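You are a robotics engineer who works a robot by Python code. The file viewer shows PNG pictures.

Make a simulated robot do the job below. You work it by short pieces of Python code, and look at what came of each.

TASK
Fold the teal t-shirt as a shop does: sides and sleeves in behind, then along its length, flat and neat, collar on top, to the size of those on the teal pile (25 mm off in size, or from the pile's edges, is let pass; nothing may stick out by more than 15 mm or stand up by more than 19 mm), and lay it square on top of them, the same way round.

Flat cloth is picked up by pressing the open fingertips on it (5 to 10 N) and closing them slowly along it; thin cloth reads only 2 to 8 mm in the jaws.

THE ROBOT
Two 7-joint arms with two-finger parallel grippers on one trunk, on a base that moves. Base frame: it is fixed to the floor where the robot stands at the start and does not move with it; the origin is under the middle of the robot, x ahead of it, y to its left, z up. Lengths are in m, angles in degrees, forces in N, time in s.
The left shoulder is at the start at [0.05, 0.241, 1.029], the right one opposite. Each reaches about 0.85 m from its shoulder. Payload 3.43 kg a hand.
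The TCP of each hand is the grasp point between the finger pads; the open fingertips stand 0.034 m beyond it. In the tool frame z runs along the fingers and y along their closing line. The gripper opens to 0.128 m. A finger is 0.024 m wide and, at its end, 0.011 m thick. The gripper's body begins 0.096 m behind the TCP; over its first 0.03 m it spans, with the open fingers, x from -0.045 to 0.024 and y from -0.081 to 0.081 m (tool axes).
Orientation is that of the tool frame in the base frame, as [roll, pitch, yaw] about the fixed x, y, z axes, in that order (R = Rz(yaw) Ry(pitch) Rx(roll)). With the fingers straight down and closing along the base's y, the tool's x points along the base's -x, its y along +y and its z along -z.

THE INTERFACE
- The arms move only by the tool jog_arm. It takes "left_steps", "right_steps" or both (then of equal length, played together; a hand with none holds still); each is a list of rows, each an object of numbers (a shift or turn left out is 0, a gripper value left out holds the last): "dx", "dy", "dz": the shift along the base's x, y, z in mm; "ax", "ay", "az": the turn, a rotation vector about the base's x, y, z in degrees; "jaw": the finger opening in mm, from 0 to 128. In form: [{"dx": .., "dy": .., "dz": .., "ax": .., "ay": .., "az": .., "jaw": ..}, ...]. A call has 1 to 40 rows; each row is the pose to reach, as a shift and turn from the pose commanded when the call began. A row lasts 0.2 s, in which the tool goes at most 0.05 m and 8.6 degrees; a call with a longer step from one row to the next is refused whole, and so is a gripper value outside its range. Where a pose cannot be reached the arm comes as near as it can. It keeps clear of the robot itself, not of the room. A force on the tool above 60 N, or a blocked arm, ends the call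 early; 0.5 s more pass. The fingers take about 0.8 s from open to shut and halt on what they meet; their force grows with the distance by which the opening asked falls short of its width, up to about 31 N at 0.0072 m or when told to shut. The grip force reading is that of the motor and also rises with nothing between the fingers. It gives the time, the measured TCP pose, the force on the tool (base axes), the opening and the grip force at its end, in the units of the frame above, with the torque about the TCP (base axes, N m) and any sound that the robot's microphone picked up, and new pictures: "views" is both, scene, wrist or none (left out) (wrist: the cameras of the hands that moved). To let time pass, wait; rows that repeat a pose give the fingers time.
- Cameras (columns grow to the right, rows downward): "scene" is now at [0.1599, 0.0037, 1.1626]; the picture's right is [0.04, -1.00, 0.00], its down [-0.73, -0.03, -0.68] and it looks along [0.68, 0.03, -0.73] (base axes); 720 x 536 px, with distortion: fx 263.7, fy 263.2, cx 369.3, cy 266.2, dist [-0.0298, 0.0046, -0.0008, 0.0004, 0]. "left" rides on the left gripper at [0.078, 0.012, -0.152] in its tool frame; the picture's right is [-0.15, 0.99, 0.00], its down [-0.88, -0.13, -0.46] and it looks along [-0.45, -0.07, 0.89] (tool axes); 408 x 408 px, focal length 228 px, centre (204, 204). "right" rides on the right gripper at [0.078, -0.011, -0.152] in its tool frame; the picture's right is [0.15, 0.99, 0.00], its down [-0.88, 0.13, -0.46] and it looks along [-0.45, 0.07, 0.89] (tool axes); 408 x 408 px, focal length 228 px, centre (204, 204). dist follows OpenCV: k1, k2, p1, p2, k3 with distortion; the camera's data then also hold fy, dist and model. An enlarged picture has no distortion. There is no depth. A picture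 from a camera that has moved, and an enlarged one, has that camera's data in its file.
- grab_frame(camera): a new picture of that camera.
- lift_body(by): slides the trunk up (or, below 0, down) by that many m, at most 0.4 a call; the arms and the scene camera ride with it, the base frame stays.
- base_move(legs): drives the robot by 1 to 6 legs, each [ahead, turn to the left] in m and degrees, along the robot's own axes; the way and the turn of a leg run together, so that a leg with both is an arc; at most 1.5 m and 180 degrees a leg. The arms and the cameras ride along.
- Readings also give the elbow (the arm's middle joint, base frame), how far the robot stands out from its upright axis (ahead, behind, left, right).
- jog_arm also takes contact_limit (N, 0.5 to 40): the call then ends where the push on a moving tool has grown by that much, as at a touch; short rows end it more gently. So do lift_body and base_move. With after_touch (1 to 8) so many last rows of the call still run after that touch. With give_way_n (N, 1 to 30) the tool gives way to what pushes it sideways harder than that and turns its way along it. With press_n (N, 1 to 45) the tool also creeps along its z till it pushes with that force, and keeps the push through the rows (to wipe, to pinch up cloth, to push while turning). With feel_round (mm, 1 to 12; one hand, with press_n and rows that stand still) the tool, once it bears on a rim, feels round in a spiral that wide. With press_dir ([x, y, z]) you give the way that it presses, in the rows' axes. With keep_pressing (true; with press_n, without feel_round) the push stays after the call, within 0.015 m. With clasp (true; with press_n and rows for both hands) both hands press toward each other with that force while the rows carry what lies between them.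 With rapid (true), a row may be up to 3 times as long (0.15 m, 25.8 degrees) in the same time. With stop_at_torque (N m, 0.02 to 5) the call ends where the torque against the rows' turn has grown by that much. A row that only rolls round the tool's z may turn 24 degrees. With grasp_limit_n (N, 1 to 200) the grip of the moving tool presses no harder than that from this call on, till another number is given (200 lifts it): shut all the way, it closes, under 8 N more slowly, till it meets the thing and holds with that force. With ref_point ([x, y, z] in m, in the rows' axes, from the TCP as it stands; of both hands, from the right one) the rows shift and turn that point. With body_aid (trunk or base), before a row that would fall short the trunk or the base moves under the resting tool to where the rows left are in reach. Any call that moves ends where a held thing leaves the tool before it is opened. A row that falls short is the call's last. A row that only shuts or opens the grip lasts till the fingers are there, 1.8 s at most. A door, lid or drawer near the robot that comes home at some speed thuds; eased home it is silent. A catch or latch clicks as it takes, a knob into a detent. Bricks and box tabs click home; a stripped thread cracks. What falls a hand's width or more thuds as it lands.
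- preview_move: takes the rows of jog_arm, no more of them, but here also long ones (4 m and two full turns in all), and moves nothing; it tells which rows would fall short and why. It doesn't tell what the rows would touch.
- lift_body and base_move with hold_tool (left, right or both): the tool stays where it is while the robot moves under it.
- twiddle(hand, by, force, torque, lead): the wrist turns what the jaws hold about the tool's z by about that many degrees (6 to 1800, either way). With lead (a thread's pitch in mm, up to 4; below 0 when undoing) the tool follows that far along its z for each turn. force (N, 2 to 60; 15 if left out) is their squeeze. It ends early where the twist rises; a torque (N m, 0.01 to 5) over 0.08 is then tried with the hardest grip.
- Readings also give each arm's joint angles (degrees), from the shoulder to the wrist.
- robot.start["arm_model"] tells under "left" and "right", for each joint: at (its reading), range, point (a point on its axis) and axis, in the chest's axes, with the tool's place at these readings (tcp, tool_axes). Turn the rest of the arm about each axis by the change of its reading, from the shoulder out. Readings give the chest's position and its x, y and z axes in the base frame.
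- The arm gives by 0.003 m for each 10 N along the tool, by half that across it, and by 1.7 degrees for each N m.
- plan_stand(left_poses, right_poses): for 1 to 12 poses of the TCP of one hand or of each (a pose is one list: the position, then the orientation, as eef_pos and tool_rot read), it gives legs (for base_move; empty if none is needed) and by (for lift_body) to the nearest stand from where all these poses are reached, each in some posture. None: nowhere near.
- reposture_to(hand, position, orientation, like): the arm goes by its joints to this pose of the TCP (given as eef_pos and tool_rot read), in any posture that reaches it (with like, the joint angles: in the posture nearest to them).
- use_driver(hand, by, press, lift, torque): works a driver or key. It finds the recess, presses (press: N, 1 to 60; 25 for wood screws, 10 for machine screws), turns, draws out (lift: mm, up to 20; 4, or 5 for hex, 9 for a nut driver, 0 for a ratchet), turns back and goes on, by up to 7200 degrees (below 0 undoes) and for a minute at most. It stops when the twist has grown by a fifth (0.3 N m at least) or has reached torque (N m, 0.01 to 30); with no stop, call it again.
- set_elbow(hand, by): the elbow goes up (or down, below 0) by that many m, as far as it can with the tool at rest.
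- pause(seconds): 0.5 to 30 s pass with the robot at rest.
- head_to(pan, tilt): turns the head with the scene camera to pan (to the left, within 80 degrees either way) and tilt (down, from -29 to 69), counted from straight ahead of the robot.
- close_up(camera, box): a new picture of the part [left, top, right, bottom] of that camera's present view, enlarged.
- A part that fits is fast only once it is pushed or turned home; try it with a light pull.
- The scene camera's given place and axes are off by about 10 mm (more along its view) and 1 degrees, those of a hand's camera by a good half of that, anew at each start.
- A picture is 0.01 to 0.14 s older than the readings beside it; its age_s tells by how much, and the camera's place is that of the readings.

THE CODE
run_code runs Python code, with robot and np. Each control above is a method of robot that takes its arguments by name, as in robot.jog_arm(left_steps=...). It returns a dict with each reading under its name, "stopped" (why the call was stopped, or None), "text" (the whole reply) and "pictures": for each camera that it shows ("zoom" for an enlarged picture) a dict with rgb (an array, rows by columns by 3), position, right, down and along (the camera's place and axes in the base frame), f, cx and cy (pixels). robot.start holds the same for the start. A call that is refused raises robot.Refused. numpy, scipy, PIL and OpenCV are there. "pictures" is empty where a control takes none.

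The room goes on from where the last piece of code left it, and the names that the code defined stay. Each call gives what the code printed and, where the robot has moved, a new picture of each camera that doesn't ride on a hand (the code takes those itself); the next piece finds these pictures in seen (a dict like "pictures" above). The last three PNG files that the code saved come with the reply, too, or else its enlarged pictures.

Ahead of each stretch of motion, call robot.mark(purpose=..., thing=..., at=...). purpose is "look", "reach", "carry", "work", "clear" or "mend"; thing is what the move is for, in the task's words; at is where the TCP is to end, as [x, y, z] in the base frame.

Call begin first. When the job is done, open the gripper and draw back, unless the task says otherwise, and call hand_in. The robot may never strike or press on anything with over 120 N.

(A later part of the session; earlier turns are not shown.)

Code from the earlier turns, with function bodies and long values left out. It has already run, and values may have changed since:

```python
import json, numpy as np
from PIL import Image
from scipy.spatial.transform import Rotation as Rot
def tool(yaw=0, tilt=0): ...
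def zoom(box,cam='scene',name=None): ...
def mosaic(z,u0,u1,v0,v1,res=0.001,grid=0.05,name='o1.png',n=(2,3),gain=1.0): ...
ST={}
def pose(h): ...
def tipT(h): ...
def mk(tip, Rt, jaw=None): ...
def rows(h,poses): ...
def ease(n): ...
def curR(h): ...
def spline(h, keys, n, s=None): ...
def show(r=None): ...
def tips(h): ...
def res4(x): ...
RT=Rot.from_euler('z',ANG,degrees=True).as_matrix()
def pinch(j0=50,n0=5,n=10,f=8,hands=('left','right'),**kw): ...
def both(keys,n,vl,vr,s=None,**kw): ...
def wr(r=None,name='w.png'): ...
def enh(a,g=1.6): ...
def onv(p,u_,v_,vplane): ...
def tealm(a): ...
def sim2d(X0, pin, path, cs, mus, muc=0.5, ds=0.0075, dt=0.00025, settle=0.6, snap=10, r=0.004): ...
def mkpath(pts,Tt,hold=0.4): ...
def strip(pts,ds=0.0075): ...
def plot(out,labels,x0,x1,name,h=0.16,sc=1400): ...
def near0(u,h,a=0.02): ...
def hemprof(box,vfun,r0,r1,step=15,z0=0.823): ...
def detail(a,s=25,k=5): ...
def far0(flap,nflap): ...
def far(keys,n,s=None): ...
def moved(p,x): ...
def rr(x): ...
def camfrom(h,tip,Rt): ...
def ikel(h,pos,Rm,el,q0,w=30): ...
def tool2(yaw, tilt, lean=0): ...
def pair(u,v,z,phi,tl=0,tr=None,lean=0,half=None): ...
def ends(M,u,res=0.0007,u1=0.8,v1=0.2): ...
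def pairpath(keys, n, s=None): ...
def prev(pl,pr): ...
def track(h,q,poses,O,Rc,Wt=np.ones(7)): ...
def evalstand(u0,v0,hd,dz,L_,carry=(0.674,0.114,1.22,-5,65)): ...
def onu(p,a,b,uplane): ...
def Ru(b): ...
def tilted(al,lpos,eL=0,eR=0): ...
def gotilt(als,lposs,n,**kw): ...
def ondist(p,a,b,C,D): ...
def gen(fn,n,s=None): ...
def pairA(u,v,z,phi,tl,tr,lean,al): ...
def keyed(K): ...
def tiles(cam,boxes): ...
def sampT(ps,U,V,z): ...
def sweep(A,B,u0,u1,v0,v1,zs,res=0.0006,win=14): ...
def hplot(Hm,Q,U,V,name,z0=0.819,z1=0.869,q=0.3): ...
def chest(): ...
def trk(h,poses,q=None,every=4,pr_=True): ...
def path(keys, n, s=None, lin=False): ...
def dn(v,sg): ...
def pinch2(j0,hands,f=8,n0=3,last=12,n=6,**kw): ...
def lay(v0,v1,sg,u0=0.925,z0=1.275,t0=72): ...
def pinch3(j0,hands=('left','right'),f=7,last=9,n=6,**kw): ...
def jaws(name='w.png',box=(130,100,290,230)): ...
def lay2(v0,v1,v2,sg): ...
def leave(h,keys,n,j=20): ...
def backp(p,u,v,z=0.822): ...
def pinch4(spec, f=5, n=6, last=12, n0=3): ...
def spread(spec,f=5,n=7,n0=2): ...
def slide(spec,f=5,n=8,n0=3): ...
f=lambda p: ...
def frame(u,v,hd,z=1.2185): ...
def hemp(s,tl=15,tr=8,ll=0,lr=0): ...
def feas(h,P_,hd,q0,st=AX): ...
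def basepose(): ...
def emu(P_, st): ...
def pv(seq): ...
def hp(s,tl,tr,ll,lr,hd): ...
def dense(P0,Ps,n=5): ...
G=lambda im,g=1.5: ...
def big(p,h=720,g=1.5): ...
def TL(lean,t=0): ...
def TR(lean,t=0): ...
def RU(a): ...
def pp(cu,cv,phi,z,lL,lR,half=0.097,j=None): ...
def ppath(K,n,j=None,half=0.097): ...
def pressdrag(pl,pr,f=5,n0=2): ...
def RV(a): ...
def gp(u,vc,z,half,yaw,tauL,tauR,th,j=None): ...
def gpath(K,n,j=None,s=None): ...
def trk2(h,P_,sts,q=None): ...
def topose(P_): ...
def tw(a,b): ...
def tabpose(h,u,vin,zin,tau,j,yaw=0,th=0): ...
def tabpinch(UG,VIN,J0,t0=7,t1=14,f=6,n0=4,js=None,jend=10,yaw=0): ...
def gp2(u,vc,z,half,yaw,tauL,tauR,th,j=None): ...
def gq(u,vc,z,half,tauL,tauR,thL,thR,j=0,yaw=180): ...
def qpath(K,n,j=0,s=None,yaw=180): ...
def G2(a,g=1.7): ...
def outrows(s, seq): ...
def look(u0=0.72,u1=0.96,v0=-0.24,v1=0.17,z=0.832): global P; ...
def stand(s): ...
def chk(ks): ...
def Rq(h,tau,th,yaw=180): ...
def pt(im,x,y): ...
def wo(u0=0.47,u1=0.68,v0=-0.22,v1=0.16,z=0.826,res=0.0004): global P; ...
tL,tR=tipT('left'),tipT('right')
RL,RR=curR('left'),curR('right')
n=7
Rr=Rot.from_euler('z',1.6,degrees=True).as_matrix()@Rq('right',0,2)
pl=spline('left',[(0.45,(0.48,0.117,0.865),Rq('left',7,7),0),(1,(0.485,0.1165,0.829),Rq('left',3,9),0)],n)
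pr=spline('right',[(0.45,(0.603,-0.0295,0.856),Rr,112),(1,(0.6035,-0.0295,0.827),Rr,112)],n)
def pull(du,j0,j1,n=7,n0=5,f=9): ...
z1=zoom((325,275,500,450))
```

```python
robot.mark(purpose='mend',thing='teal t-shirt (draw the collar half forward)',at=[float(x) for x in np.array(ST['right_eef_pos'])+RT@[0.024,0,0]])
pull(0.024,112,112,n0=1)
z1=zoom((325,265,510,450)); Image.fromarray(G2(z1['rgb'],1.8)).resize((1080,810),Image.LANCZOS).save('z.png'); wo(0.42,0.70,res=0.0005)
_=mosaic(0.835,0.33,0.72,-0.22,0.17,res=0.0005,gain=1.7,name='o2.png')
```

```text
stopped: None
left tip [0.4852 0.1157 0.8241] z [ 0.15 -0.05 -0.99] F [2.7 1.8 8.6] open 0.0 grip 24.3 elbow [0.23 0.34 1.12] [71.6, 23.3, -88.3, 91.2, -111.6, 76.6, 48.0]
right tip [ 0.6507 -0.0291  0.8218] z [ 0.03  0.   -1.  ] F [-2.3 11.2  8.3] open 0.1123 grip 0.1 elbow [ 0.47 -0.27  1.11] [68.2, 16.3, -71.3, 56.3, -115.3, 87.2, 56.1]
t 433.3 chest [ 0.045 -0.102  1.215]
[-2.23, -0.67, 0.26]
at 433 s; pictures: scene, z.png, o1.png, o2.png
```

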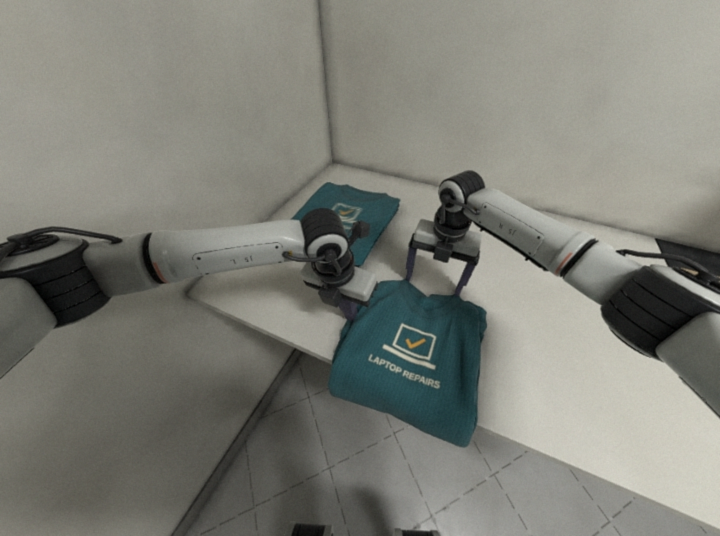

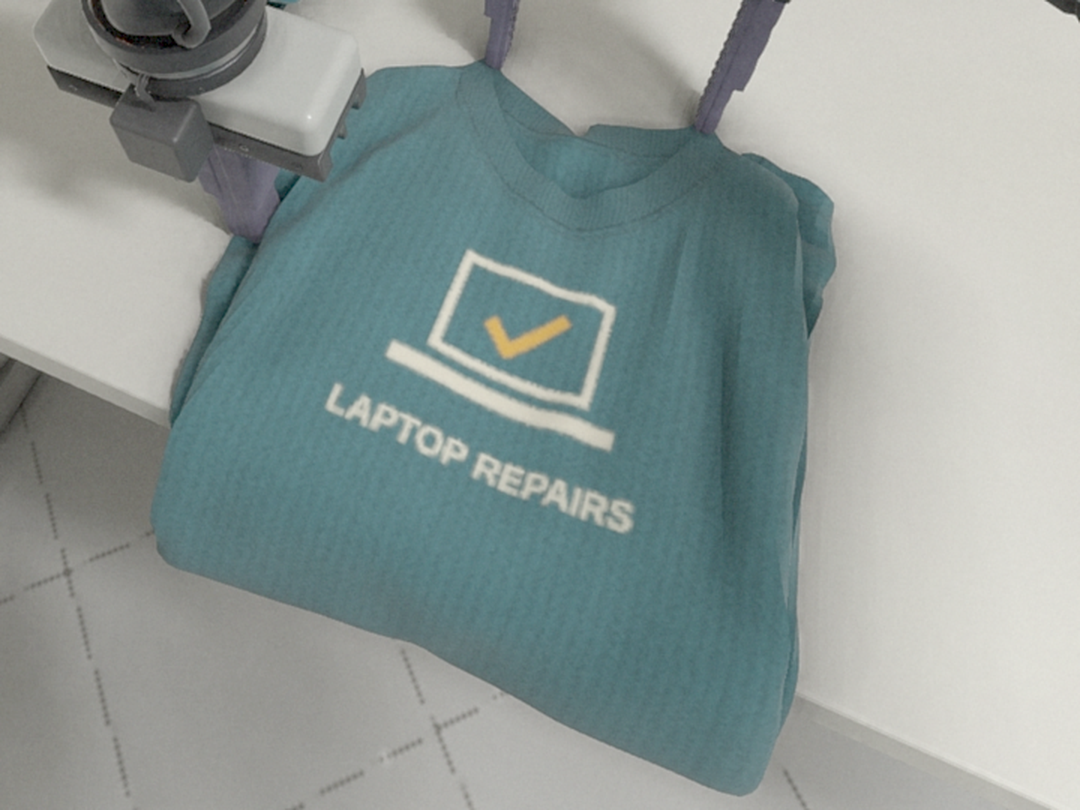

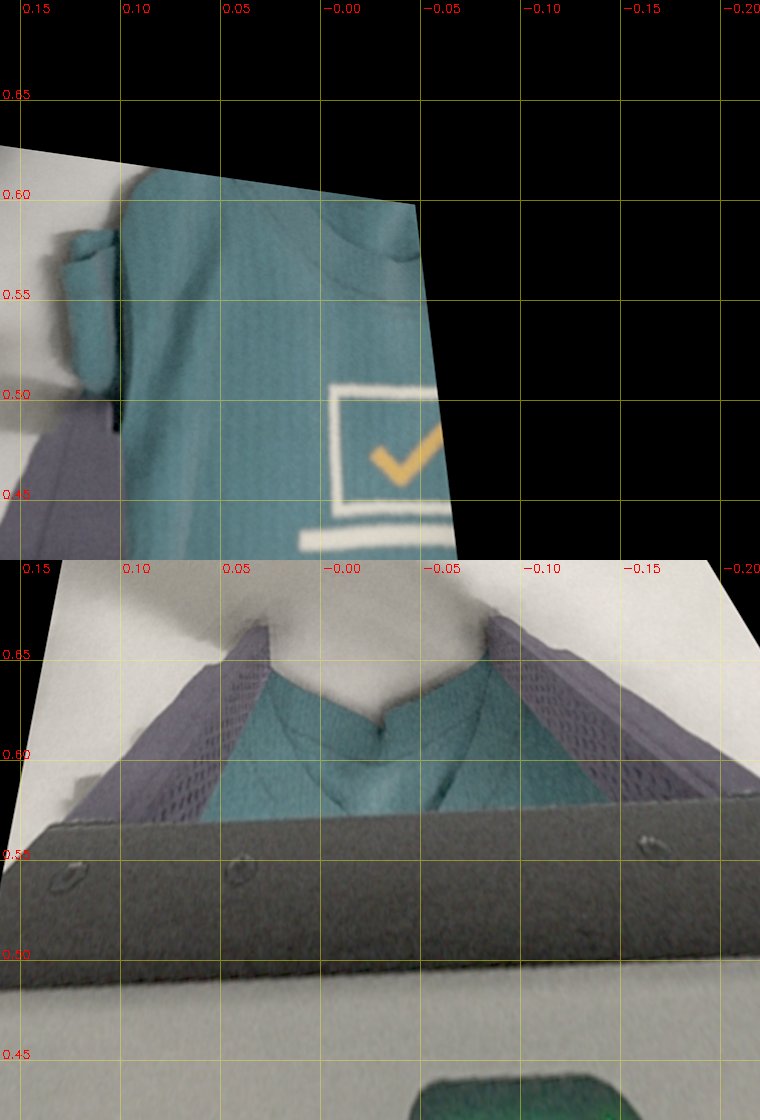

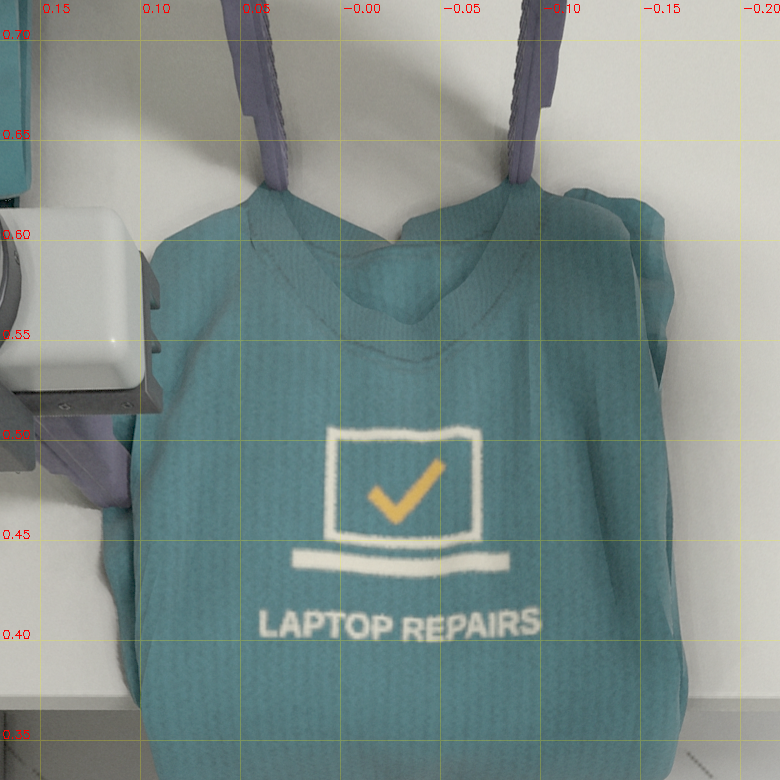

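```python
tL,tR=tipT('left'),tipT('right'); RL,RR=curR('left'),curR('right')
n=15
pl=spline('left',[(0.2,tL+[0,0.004,0.04],RL,0),(0.55,(0.56,0.075,0.895),Rq('left',2,18),55),(1,(0.64,-0.0295,0.87),Rq('left',0,24),112)],n)
pr=spline('right',[(0.15,tR+[0,0,0.03],RR,112),(0.5,(0.61,-0.14,0.89),Rq('right',5,14),60),(1,(0.55,-0.168,0.875),Rq('right',7,27),0)],n)
fl=spline('left',[(1,(0.688,-0.0295,0.827),Rq('left',0,30),112)],6); fr=spline('right',[(1,(0.572,-0.163,0.828),Rq('right',5,28),0)],6)
if prev([pose('left')+(0,)]+pl+fl[-1:],[pose('right')+(0,)]+pr+fr[-1:]):
    robot.mark(purpose='reach',thing='teal t-shirt (hem edge and collar tips)',at=[float(x) for x in pl[-1][0]])
    r=robot.jog_arm(left_steps=rows('left',pl),right_steps=rows('right',pr)); show(r)
    wo(0.46,0.70,res=0.0005); wr()
```

```text
left hand would fall short: row 17 (row 17: the arm would meet the robot's body; short by 0.015 m and 1.0 degrees; no clear posture reaches the last pose from here; it does with the base 0.1 m ahead and 0.0 to the left; it does with the tool turned by [13.0, -27.0, 0.0] degrees about the base axes; with body_aid the robot looks for a place from which the rows are in reach)
max step 0.063 6.0
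at 433 s; pictures: scene
```

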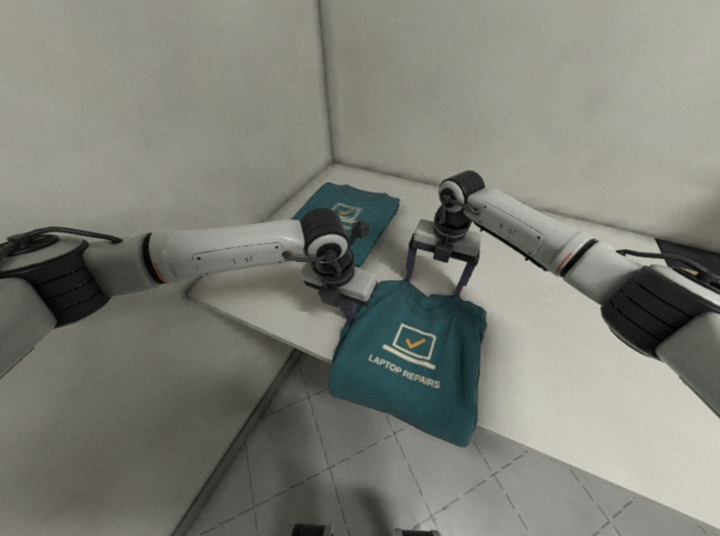

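```python
for th in (35,40):
    fl=spline('left',[(1,(0.692,-0.0295,0.829),Rq('left',0,th),112)],6)
    print(th); prev([pose('left')+(0,)]+pl+fl[-1:],[pose('right')+(0,)]+pr+fr[-1:])
    trk('left',pl+dense(pl[-1],fl[-1:]),every=30)
```

```text
35
every row is in reach
max step 0.064 11.0
  left [  71.  -16.  -94.   43. -131.   53.   52.] [0.3  0.14 1.12] 0.0
40
every row is in reach
max step 0.064 16.0
  left [  70.  -12.  -96.   50. -140.   51.   61.] [0.3  0.16 1.11] 0.0
at 433 s; pictures: scene
```

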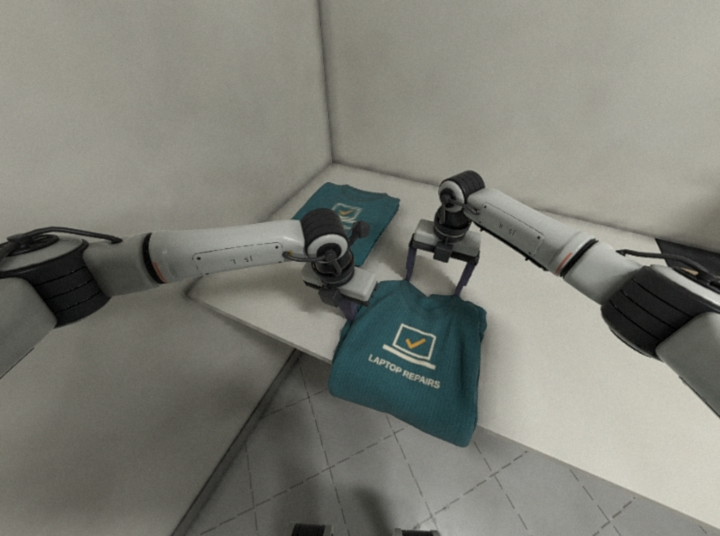

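```python
robot.mark(purpose='reach',thing='teal t-shirt (hem edge and collar tips)',at=[float(x) for x in pl[-1][0]])
r=robot.jog_arm(left_steps=rows('left',pl),right_steps=rows('right',pr)); show(r)
wo(0.46,0.70,res=0.0005); wr()
```

```text
stopped: None
left tip [ 0.6401 -0.0293  0.8653] z [ 0.4  -0.   -0.92] F [ 2.4  2.7 -1.8] open 0.1116 grip 0.0 elbow [0.31 0.17 1.14] [75.8, -11.2, -88.6, 54.5, -121.5, 69.0, 49.4]
right tip [ 0.5518 -0.1683  0.8712] z [ 0.46  0.12 -0.88] F [ 2.3 11.3  1.1] open 0.0 grip 22.4 elbow [ 0.4  -0.5   1.11] [51.9, 59.6, -71.2, 130.5, -140.7, 83.0, 88.4]
t 436.7 chest [ 0.047 -0.102  1.215]
at 437 s; pictures: scene, o1.png, w.png
```

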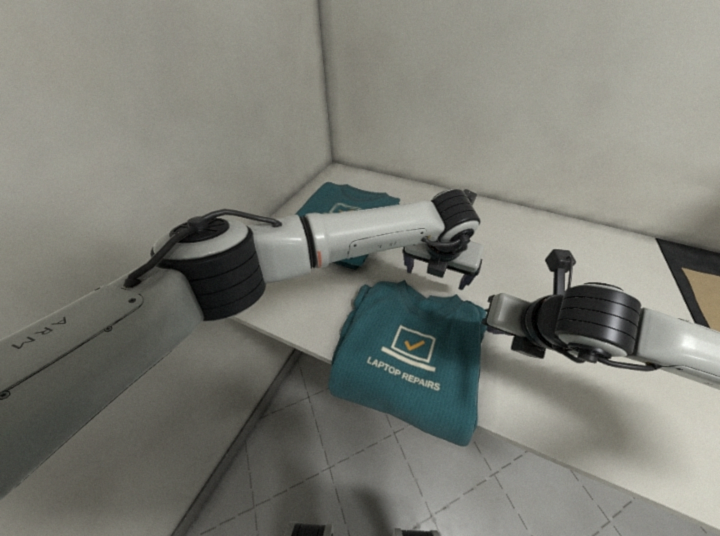

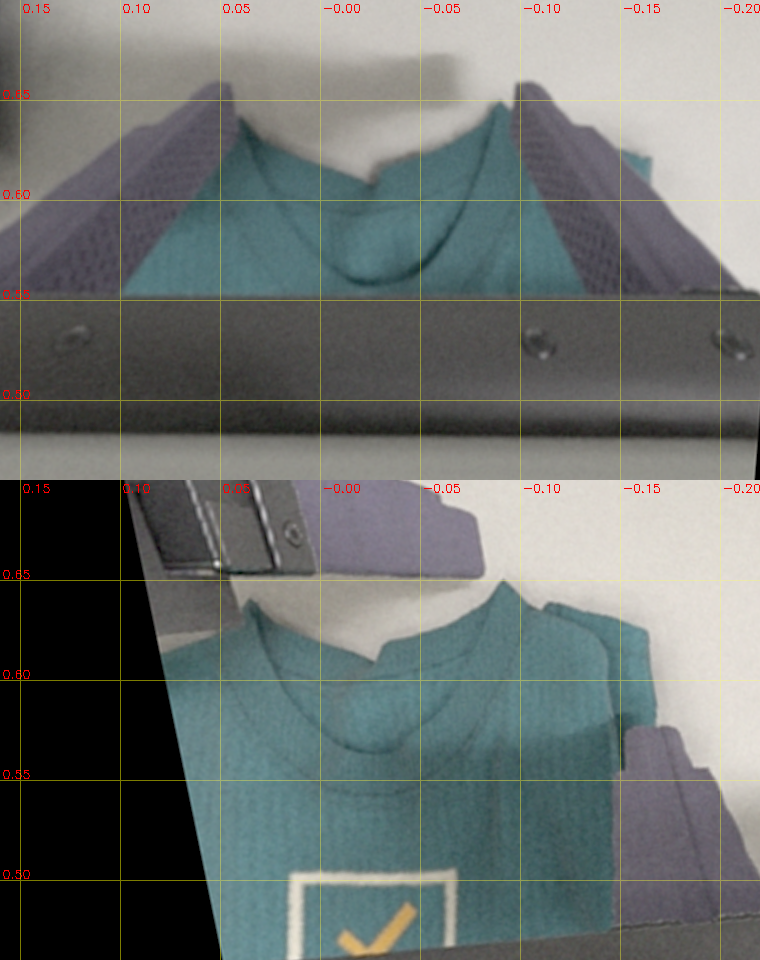

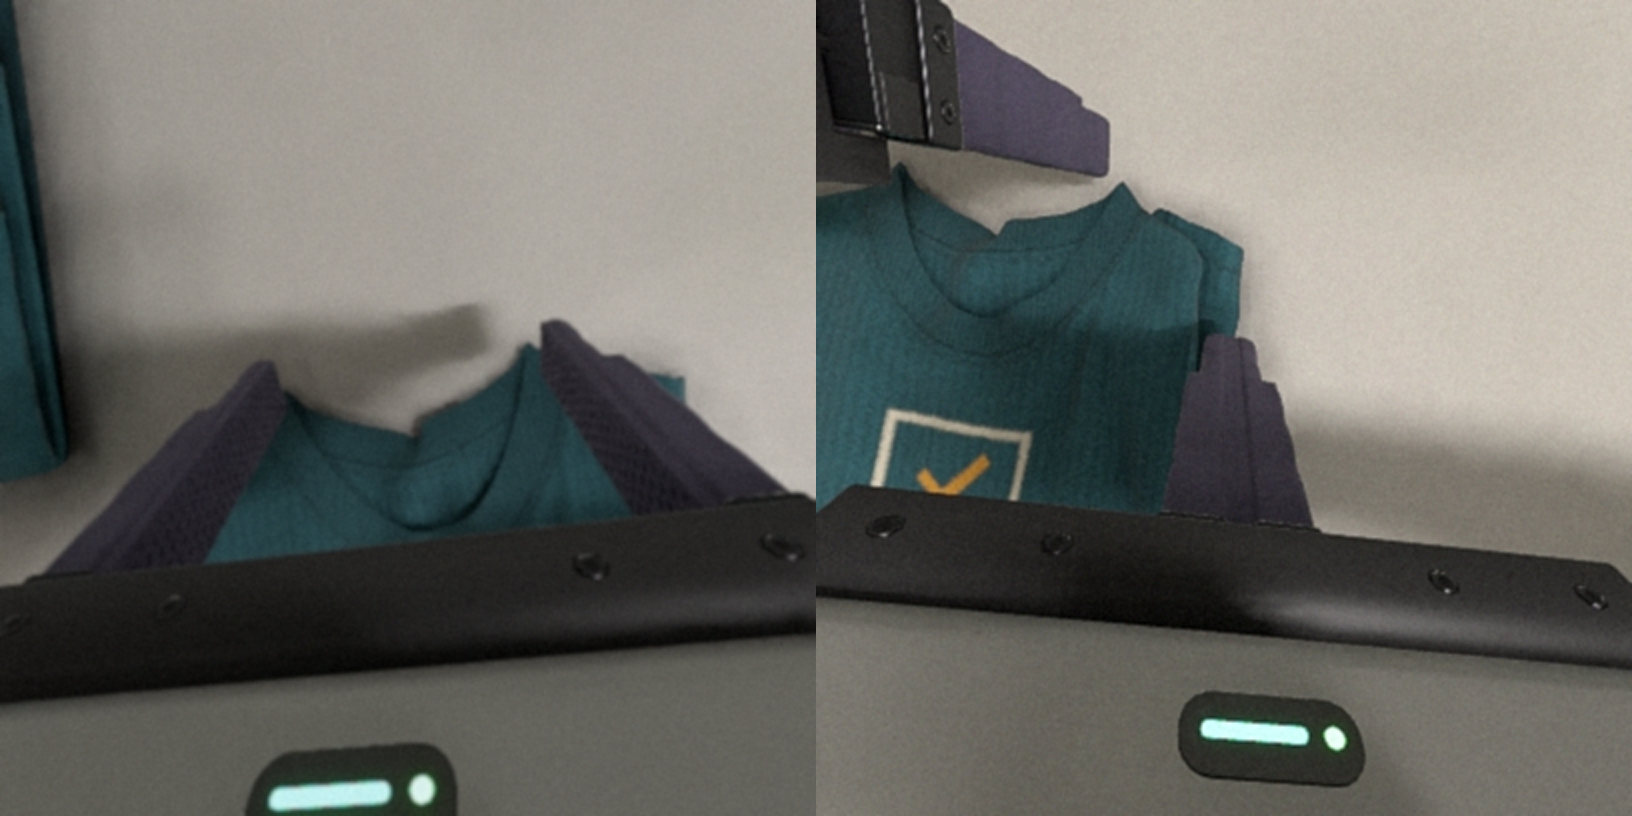

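```python
n=6
RZ=lambda a:Rot.from_euler('z',a,degrees=True).as_matrix()
Rl=RZ(3)@Rq('left',0,26)
pl=spline('left',[(1,(0.641,-0.0265,0.831),Rl,114)],n)
pr=spline('right',[(0.5,(0.576,-0.164,0.857),Rq('right',5,28),0),(1,(0.582,-0.1635,0.832),Rq('right',3,28),0)],n)
if prev([pose('left')+(0,)]+pl,[pose('right')+(0,)]+pr):
    robot.mark(purpose='reach',thing='teal t-shirt (hem edge and collar tips)',at=[float(x) for x in pl[-1][0]])
    r=robot.jog_arm(left_steps=rows('left',pl),right_steps=rows('right',pr)); show(r)
    m0=np.array(ST['left_moment']); print(m0,curR('left')[:,1])
    def pull2(u,th,j0,j1,yaw=3,n=7,n0=5,f=9):
        z=tipT('left')[2]
        q=spline('left',[(1,(u,-0.0265,z),RZ(yaw)@Rq('left',0,th),None)],n)
        q=[(a,b,float(j0+(j1-j0)*k)) for (a,b,c),k in zip(q,ease(n))]
        rr=[dict(jaw=float(j0))]*n0+rows('left',q)
        r=robot.jog_arm(right_steps=[dict(dx=0.)]*len(rr),left_steps=rr,press_n=f,press_dir=[0,0,-1]); show(r); print(ST['left_moment'])
    robot.mark(purpose='mend',thing='teal t-shirt (draw the collar half forward)',at=[float(x) for x in np.array(ST['left_eef_pos'])+RT@[0.03,0,0]])
    pull2(0.671,32,114,114)
    wo(0.46,0.72,res=0.0005); z1=zoom((325,255,510,450)); Image.fromarray(G2(z1['rgb'],1.8)).resize((1080,810),Image.LANCZOS).save('z.png')
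```

```text
every row is in reach
max step 0.011 0.8
stopped: None
left tip [ 0.6409 -0.0261  0.8313] z [ 0.44  0.03 -0.9 ] F [2.2 0.6 0. ] open 0.1137 grip 0.0 elbow [0.3  0.17 1.12] [72.4, -11.6, -92.0, 54.0, -126.8, 65.4, 55.6]
right tip [ 0.5819 -0.1633  0.8318] z [ 0.46  0.06 -0.89] F [ 2.6 10.6  1. ] open 0.0 grip 22.3 elbow [ 0.41 -0.47  1.09] [50.7, 53.4, -73.4, 120.0, -144.7, 82.2, 86.1]
t 439.0 chest [ 0.047 -0.102  1.215]
[-0.2   0.23 -0.12] [ 0.05382793 -0.99853058 -0.00626399]
stopped: None
left tip [ 0.6699 -0.028   0.8275] z [ 0.53  0.02 -0.85] F [-1.1  1.8  8.5] open 0.1137 grip 0.1 elbow [0.3  0.15 1.12] [71.1, -13.8, -93.4, 48.5, -131.2, 58.4, 56.2]
right tip [ 0.5818 -0.163   0.8274] z [ 0.47  0.06 -0.88] F [ 1.8 10.5  8.4] open 0.0 grip 22.1 elbow [ 0.41 -0.48  1.09] [49.8, 53.4, -73.6, 119.7, -146.2, 81.1, 86.6]
t 441.9 chest [ 0.045 -0.102  1.215]
[-0.35, 0.05, -0.13]
at 442 s; pictures: scene, o1.png, z.png
```

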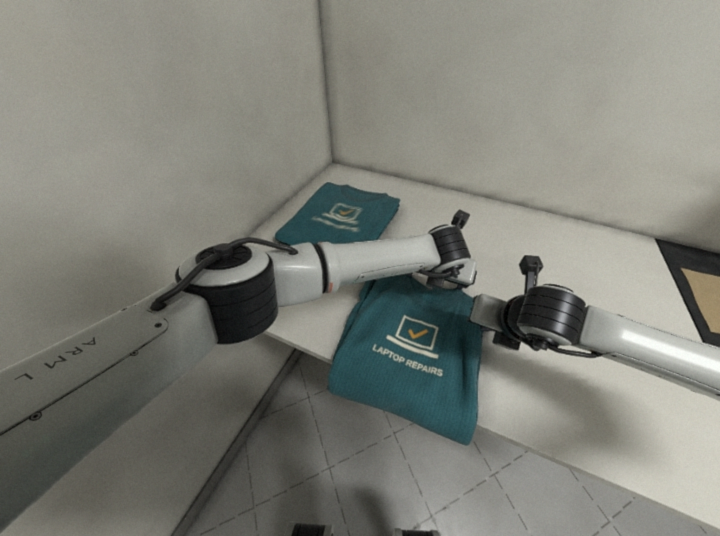

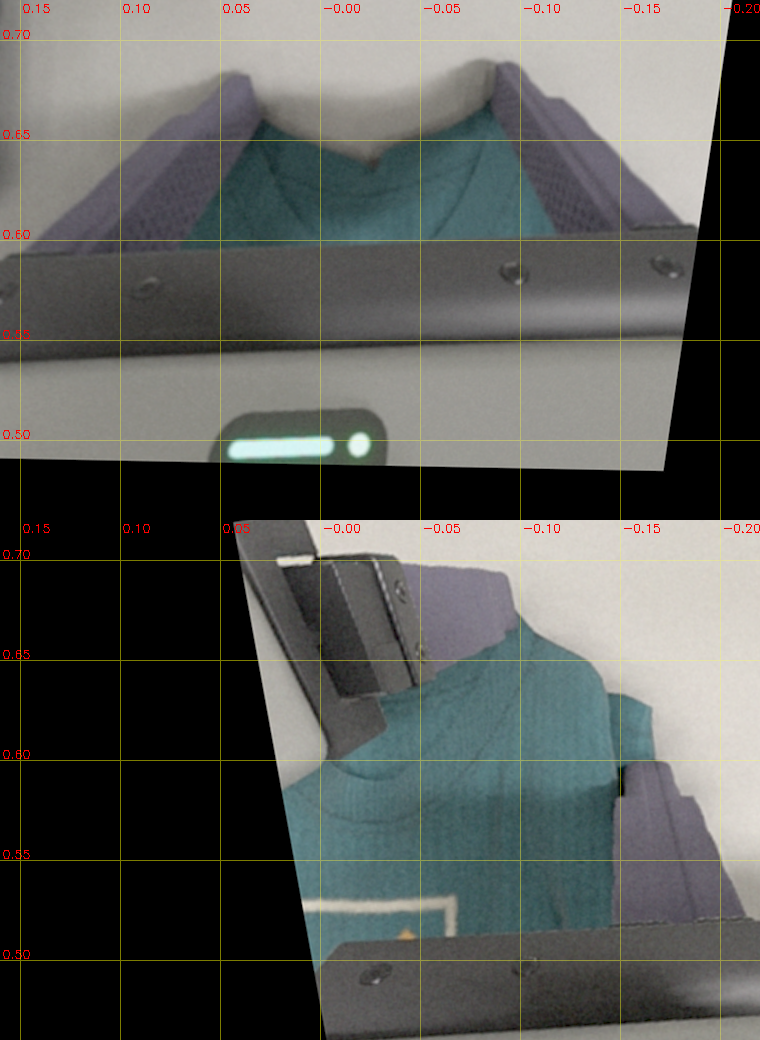

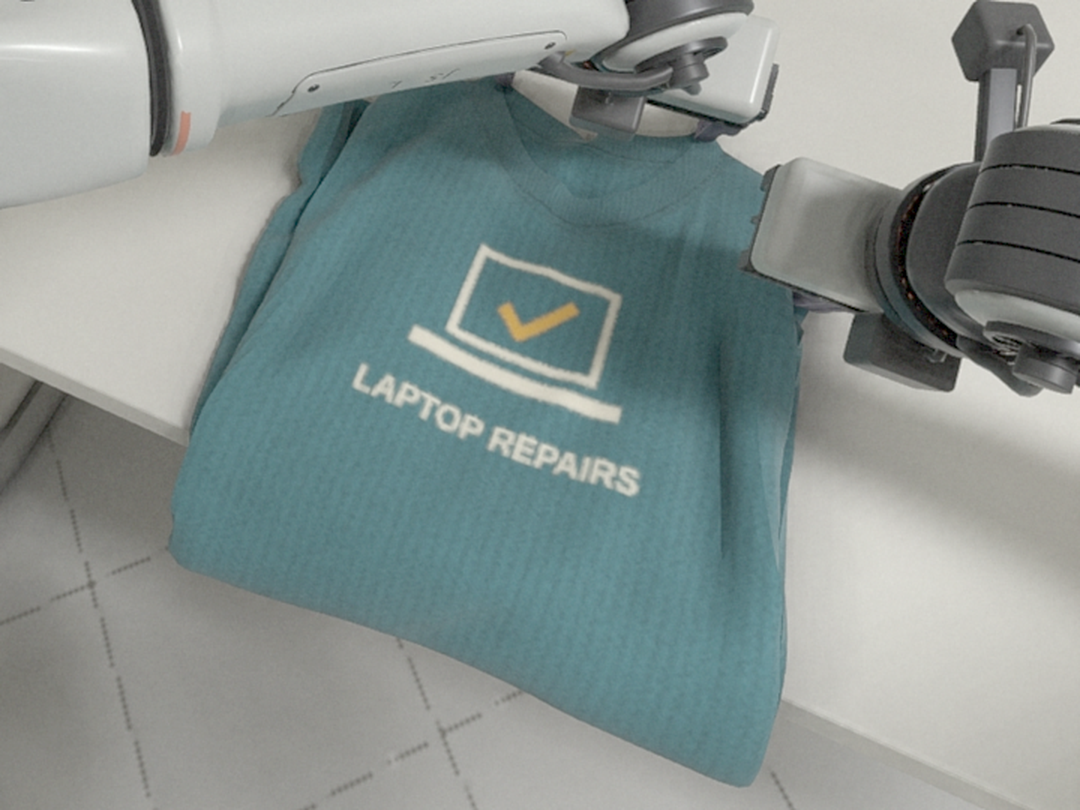

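```python
robot.mark(purpose='mend',thing='teal t-shirt (draw the collar half forward)',at=[float(x) for x in np.array(ST['left_eef_pos'])+RT@[0.024,0,0]])
pull2(0.694,37,114,127,yaw=1,n0=1)
wo(0.46,0.74,res=0.0005); z1=zoom((325,255,510,450)); Image.fromarray(G2(z1['rgb'],1.8)).resize((1080,810),Image.LANCZOS).save('z.png')
```

```text
stopped: None
left tip [ 0.6948 -0.0263  0.8283] z [ 0.61  0.01 -0.8 ] F [-1.4  2.6 10.2] open 0.1267 grip 0.1 elbow [0.3  0.15 1.11] [70.3, -14.6, -94.7, 45.2, -135.0, 52.0, 56.4]
right tip [ 0.582  -0.1629  0.8274] z [ 0.47  0.06 -0.88] F [ 1.2 10.4  8.5] open 0.0 grip 22.3 elbow [ 0.41 -0.48  1.09] [49.7, 53.4, -73.6, 119.6, -146.2, 81.1, 86.6]
t 443.8 chest [ 0.045 -0.102  1.215]
[-0.23, 0.06, -0.21]
at 444 s; pictures: scene, o1.png, z.png
```

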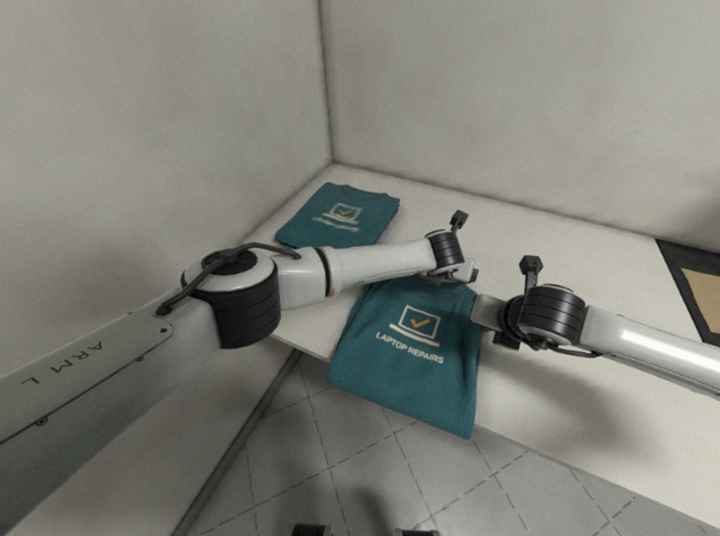

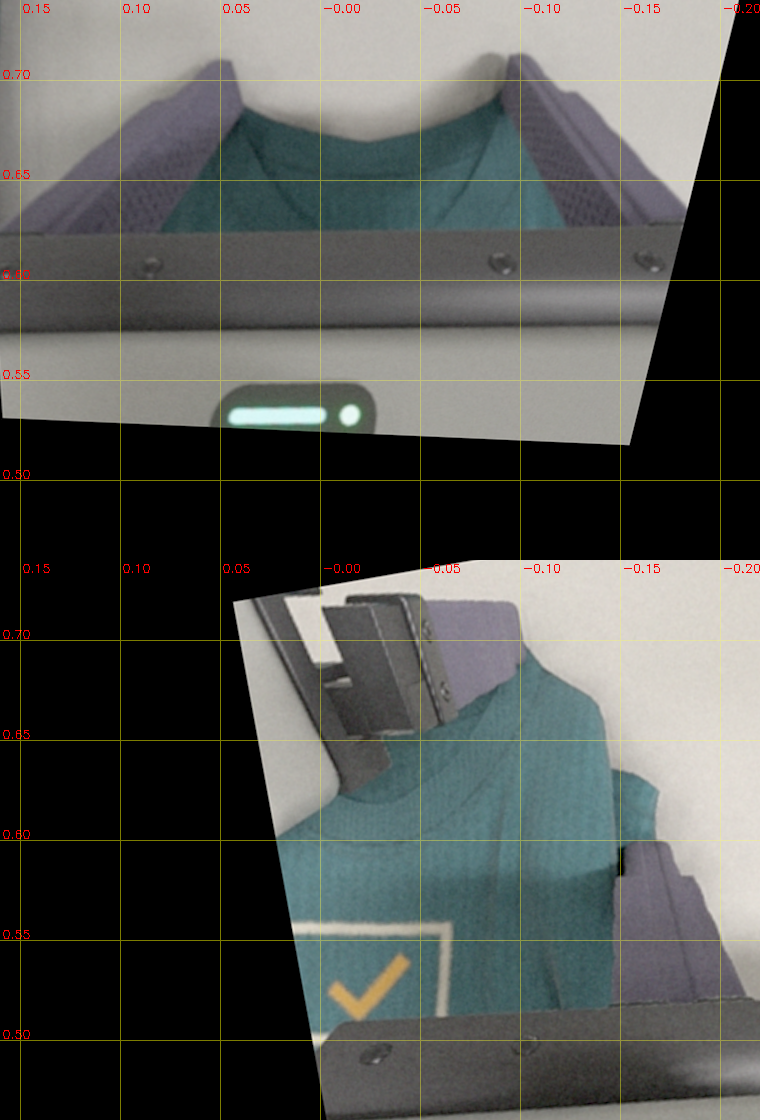

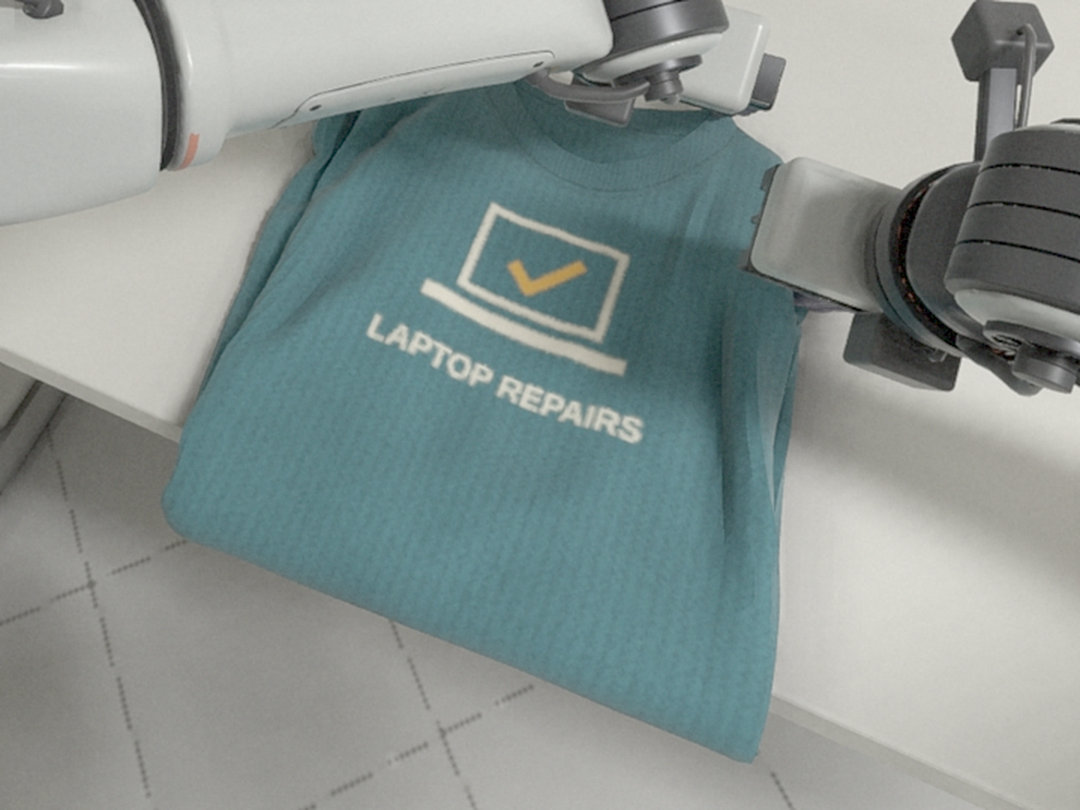

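```python
tL,tR=tipT('left'),tipT('right'); RL,RR=curR('left'),curR('right')
n=12
pl=spline('left',[(0.25,tL+[-0.002,0,0.035],RL,127),(0.6,(0.66,0.03,0.895),Rq('left',5,26),70),(1,(0.615,0.088,0.905),Rq('left',10,15),0)],n)
pr=spline('right',[(0.3,tR+[0,-0.002,0.035],RR,0),(0.65,(0.595,-0.16,0.895),Rq('right',7,22),0),(1,(0.615,-0.142,0.905),Rq('right',10,12),0)],n)
if prev([pose('left')+(0,)]+pl,[pose('right')+(0,)]+pr):
    robot.mark(purpose='reach',thing='teal t-shirt (shoulders)',at=[float(x) for x in pl[-1][0]])
    r=robot.jog_arm(left_steps=rows('left',pl),right_steps=rows('right',pr)); show(r)
    wo(0.48,0.74,res=0.0005); wr(); _=mosaic(0.835,0.30,0.74,-0.22,0.17,res=0.0005,gain=1.7,name='o2.png')
```

```text
every row is in reach
max step 0.027 3.7
stopped: None
left tip [0.6158 0.0889 0.8988] z [ 0.25 -0.17 -0.95] F [ 1.9  1.8 -0.6] open 0.0 grip 24.7 elbow [0.28 0.27 1.16] [78.1, 8.6, -80.4, 61.8, -103.0, 73.6, 29.6]
right tip [ 0.6149 -0.1428  0.9001] z [ 0.2   0.16 -0.97] F [ 1.1 10.9  1.6] open 0.0 grip 22.2 elbow [ 0.44 -0.46  1.12] [61.1, 50.8, -62.2, 104.4, -113.5, 85.7, 67.6]
t 447.0 chest [ 0.047 -0.102  1.215]
at 447 s; pictures: scene, o1.png, w.png, o2.png
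```

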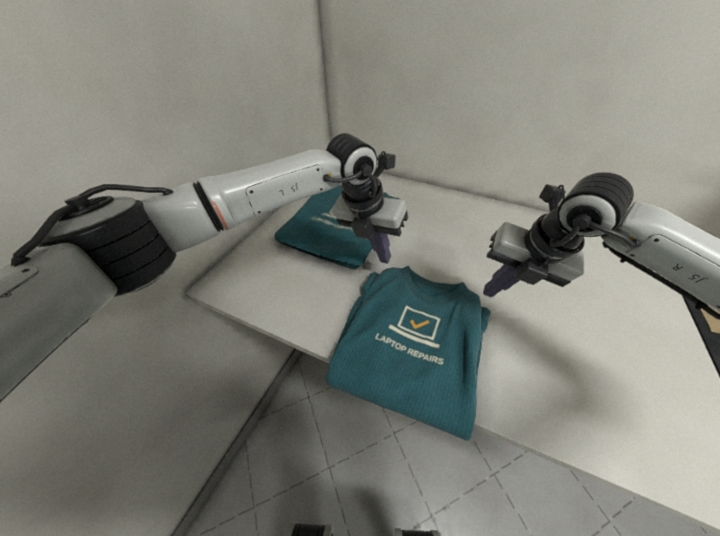

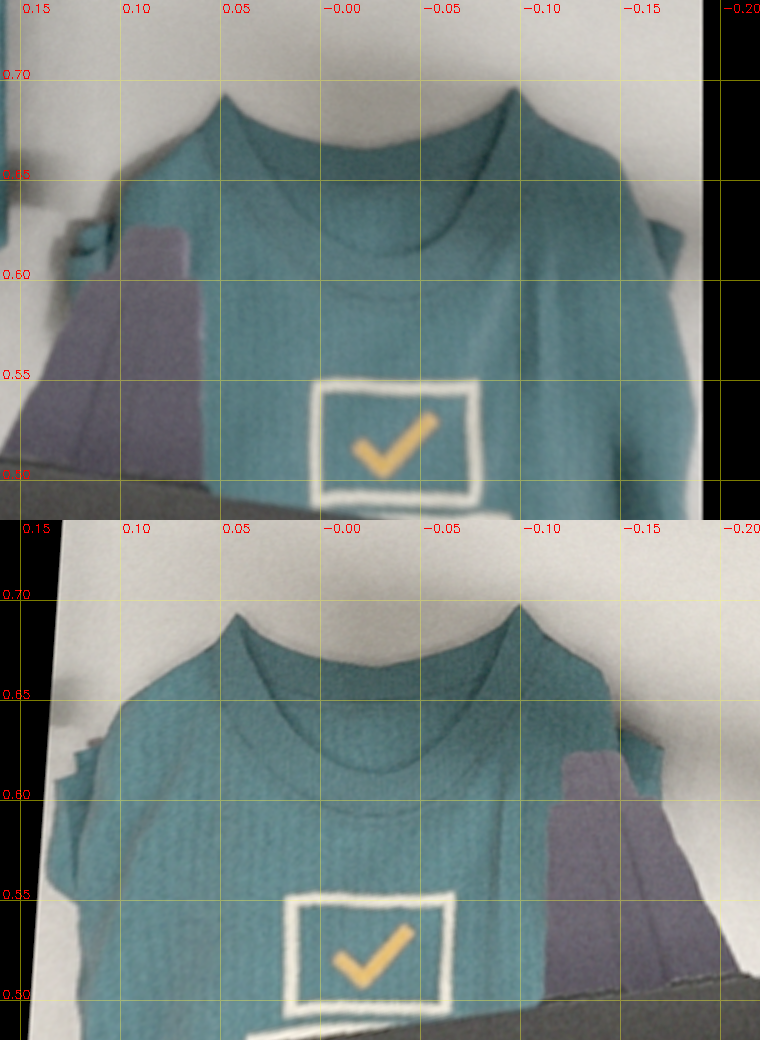

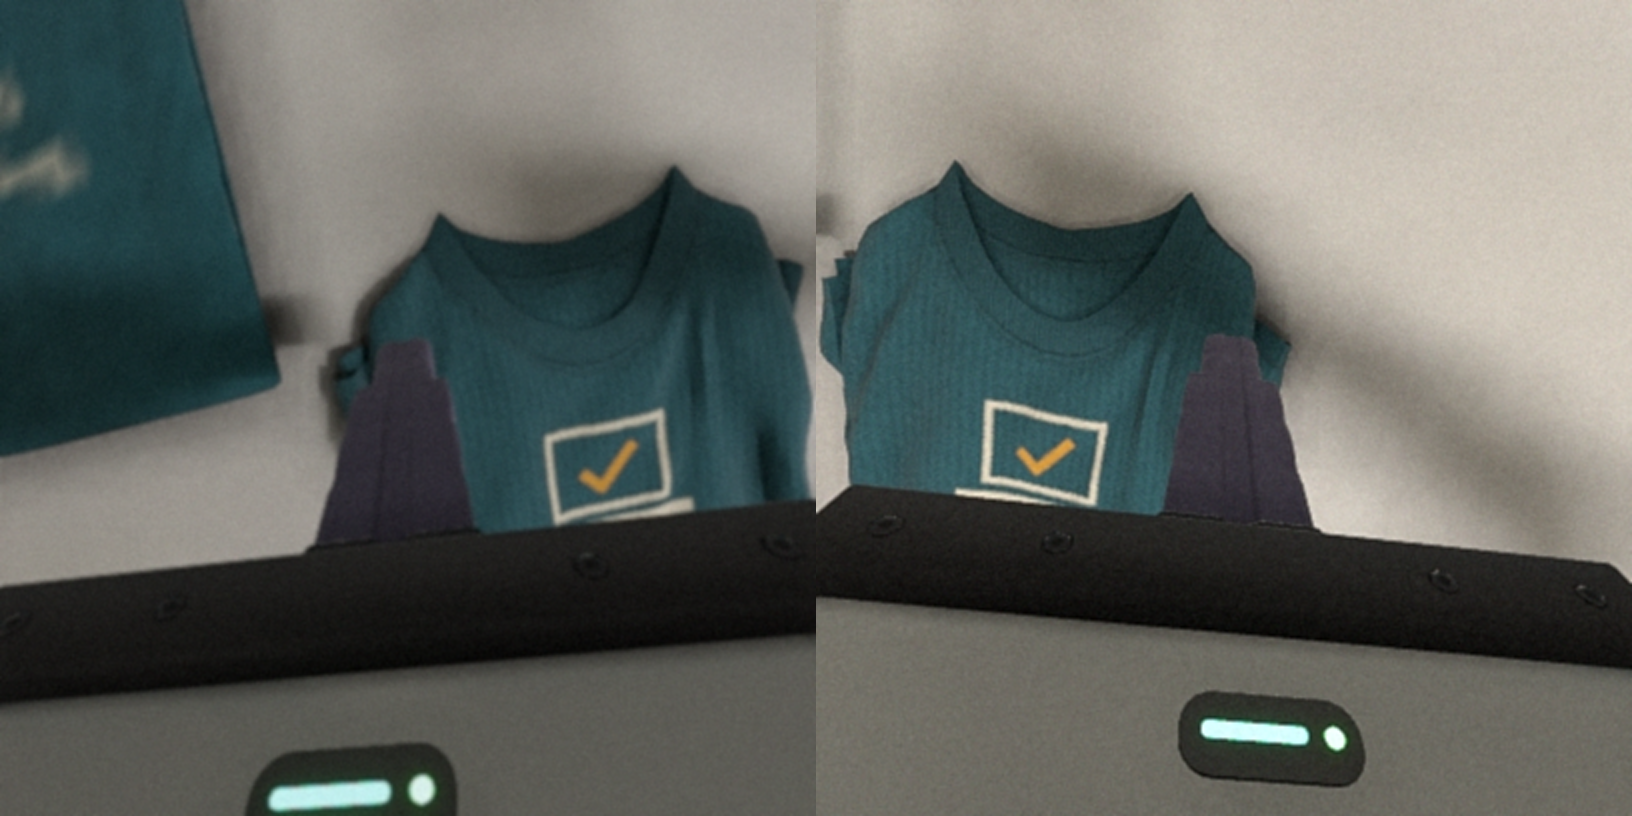

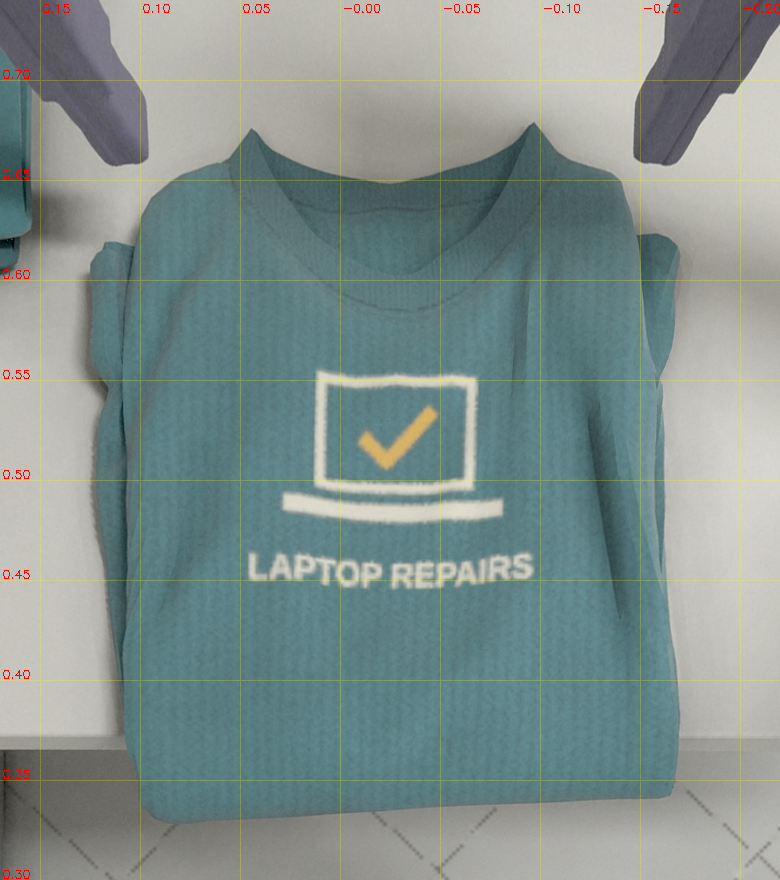

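```python
def Rs(h,tau,th): return RV(th)@RU(-tau)@tool(180 if h=='left' else -180,0)
def sp(v,z,tauL,tauR,thL,thR,un=0.668,uf=0.875,j=None):
    return mk((un,v,z),Rs('left',tauL,thL),j),mk((uf,v,z),Rs('right',tauR,thR),j)
SC3=stand(-0.16); print(np.round(SC3,3))
for hd,thL,thR in ((42,18,26),(50,22,24)):
    S=(SC3[0],SC3[1],hd); print('--- heading',hd)
    sq=[gq(0.835,-0.027,0.829,0.095,10,10,26,20)+(SC3,),gq(0.78,0.0,0.92,0.095,10,10,26,20)+(SC3,),sp(0.10,0.92,7,7,thL,thR)+(S,),sp(0.10,0.828,7,7,thL,thR)+(S,),sp(0.08,0.828,14,14,thL,thR)+(S,),sp(0.25,0.89,8,0,thL,thR)+(S,),sp(0.39,0.87,0,-12,thL,thR)+(S,),sp(0.425,0.86,-10,-18,thL,thR)+(S,)]
    a,b=pv(sq); trk2('left',a,[s[2] for s in sq]); trk2('right',b,[s[2] for s in sq])
```

```text
[ 0.198 -0.044 21.109]
--- heading 42
right hand would fall short: row 7, 8 (row 7: the arm is stretched; short by 0.067 m and 6.0 degrees; no clear posture reaches the last pose from here; it does with the base 0.1 m ahead and 0.0 to the left; with body_aid the robot looks for a place from which the rows are in reach)
  left [  71.   -9.  -84.   40. -112.   54.   27.] [0.45 0.24 1.12] 0.0
  left [  78.    9.  -83.   73. -113.   66.   43.] [0.43 0.33 1.15] 0.0
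  left [  80.  -10.  -85.   73. -108.   75.   40.] [0.34 0.31 1.16] 0.0
  left [  71.  -11.  -92.   67. -113.   66.   38.] [0.34 0.3  1.12] 0.0
  left [  69.  -10.  -89.   66. -109.   63.   32.] [0.33 0.3  1.11] 0.0
  left [  77.    4.  -84.   67. -102.   70.   19.] [0.3  0.37 1.15] 0.0
  left [  78.    8.  -84.   52. -103.   68.    3.] [0.29 0.39 1.15] 0.0
  left [  79.    7.  -90.   53. -111.   66.   10.] [0.29 0.38 1.15] 0.0
  right [  54.   53.  -65.   94. -123.   68.   59.] [ 0.57 -0.41  1.1 ] 0.0
  right [  60.   55.  -62.  111. -120.   83.   70.] [ 0.58 -0.42  1.13] 0.0
  right [  70.   38.  -69.   81. -134.   98.   79.] [ 0.69 -0.16  1.14] 0.0
  right [  63.   35.  -72.   75. -138.   88.   82.] [ 0.68 -0.16  1.1 ] 0.0
  right [  64.   33.  -74.   71. -139.   93.   82.] [ 0.68 -0.14  1.1 ] 0.0
  right [  74.   12.  -70.   46. -137.   83.   74.] [ 0.65 -0.03  1.14] 0.0
  right [  82.   -8. -109.    9.  -94.   56.   66.] [0.58 0.05 1.17] 0.0619
  right [  78.   -8.  -77.    9. -121.   52.   62.] [0.57 0.05 1.15] 0.0522
--- heading 50
left hand would fall short: row 4, 5 (row 4: the arm would meet the robot's body; short by 0.065 m and 0.0 degrees; another posture of the arm reaches the last pose; with body_aid the robot looks for a place from which the rows are in reach)
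right hand would fall short: row 7, 8 (row 7: the arm is stretched; short by 0.012 m and 1.0 degrees; no clear posture reaches the last pose from here; it does with the base 0.1 m ahead and 0.0 to the left; with body_aid the robot looks for a place from which the rows are in reach)
  left [  71.   -9.  -84.   40. -112.   54.   27.] [0.45 0.24 1.12] 0.0
  left [  78.    9.  -83.   73. -113.   66.   43.] [0.43 0.33 1.15] 0.0
  left [  79.  -17.  -86.   69. -110.   71.   36.] [0.31 0.29 1.16] 0.0
  left [  70.  -18.  -94.   63. -115.   62.   34.] [0.31 0.28 1.11] 0.0
  left [  67.  -18.  -91.   61. -110.   59.   27.] [0.3  0.28 1.1 ] 0.0
  left [  77.   -5.  -84.   60. -103.   66.   13.] [0.27 0.35 1.15] 0.0
  left [  77.   -4.  -84.   42. -102.   63.   -4.] [0.27 0.35 1.15] 0.0
  left [  78.   -5.  -89.   43. -110.   60.    4.] [0.27 0.35 1.15] 0.0
  right [  54.   53.  -65.   94. -123.   68.   59.] [ 0.57 -0.41  1.1 ] 0.0
  right [  60.   55.  -62.  111. -120.   83.   70.] [ 0.58 -0.42  1.13] 0.0
  right [  67.   51.  -65.   89. -129.  100.   82.] [ 0.71 -0.16  1.14] 0.0
  right [  59.   49.  -69.   83. -134.   89.   85.] [ 0.7  -0.16  1.11] 0.0
  right [  60.   46.  -71.   80. -135.   95.   84.] [ 0.7  -0.15  1.11] 0.0
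  right [  71.   28.  -67.   60. -135.   88.   78.] [ 0.68 -0.04  1.13] 0.0
  right [  78.   -1.  -64.    9. -133.   60.   61.] [0.59 0.08 1.16] 0.008
  right [  77.   -1.  -67.    9. -127.   53.   60.] [0.59 0.08 1.15] 0.0186
at 447 s; pictures: scene
```

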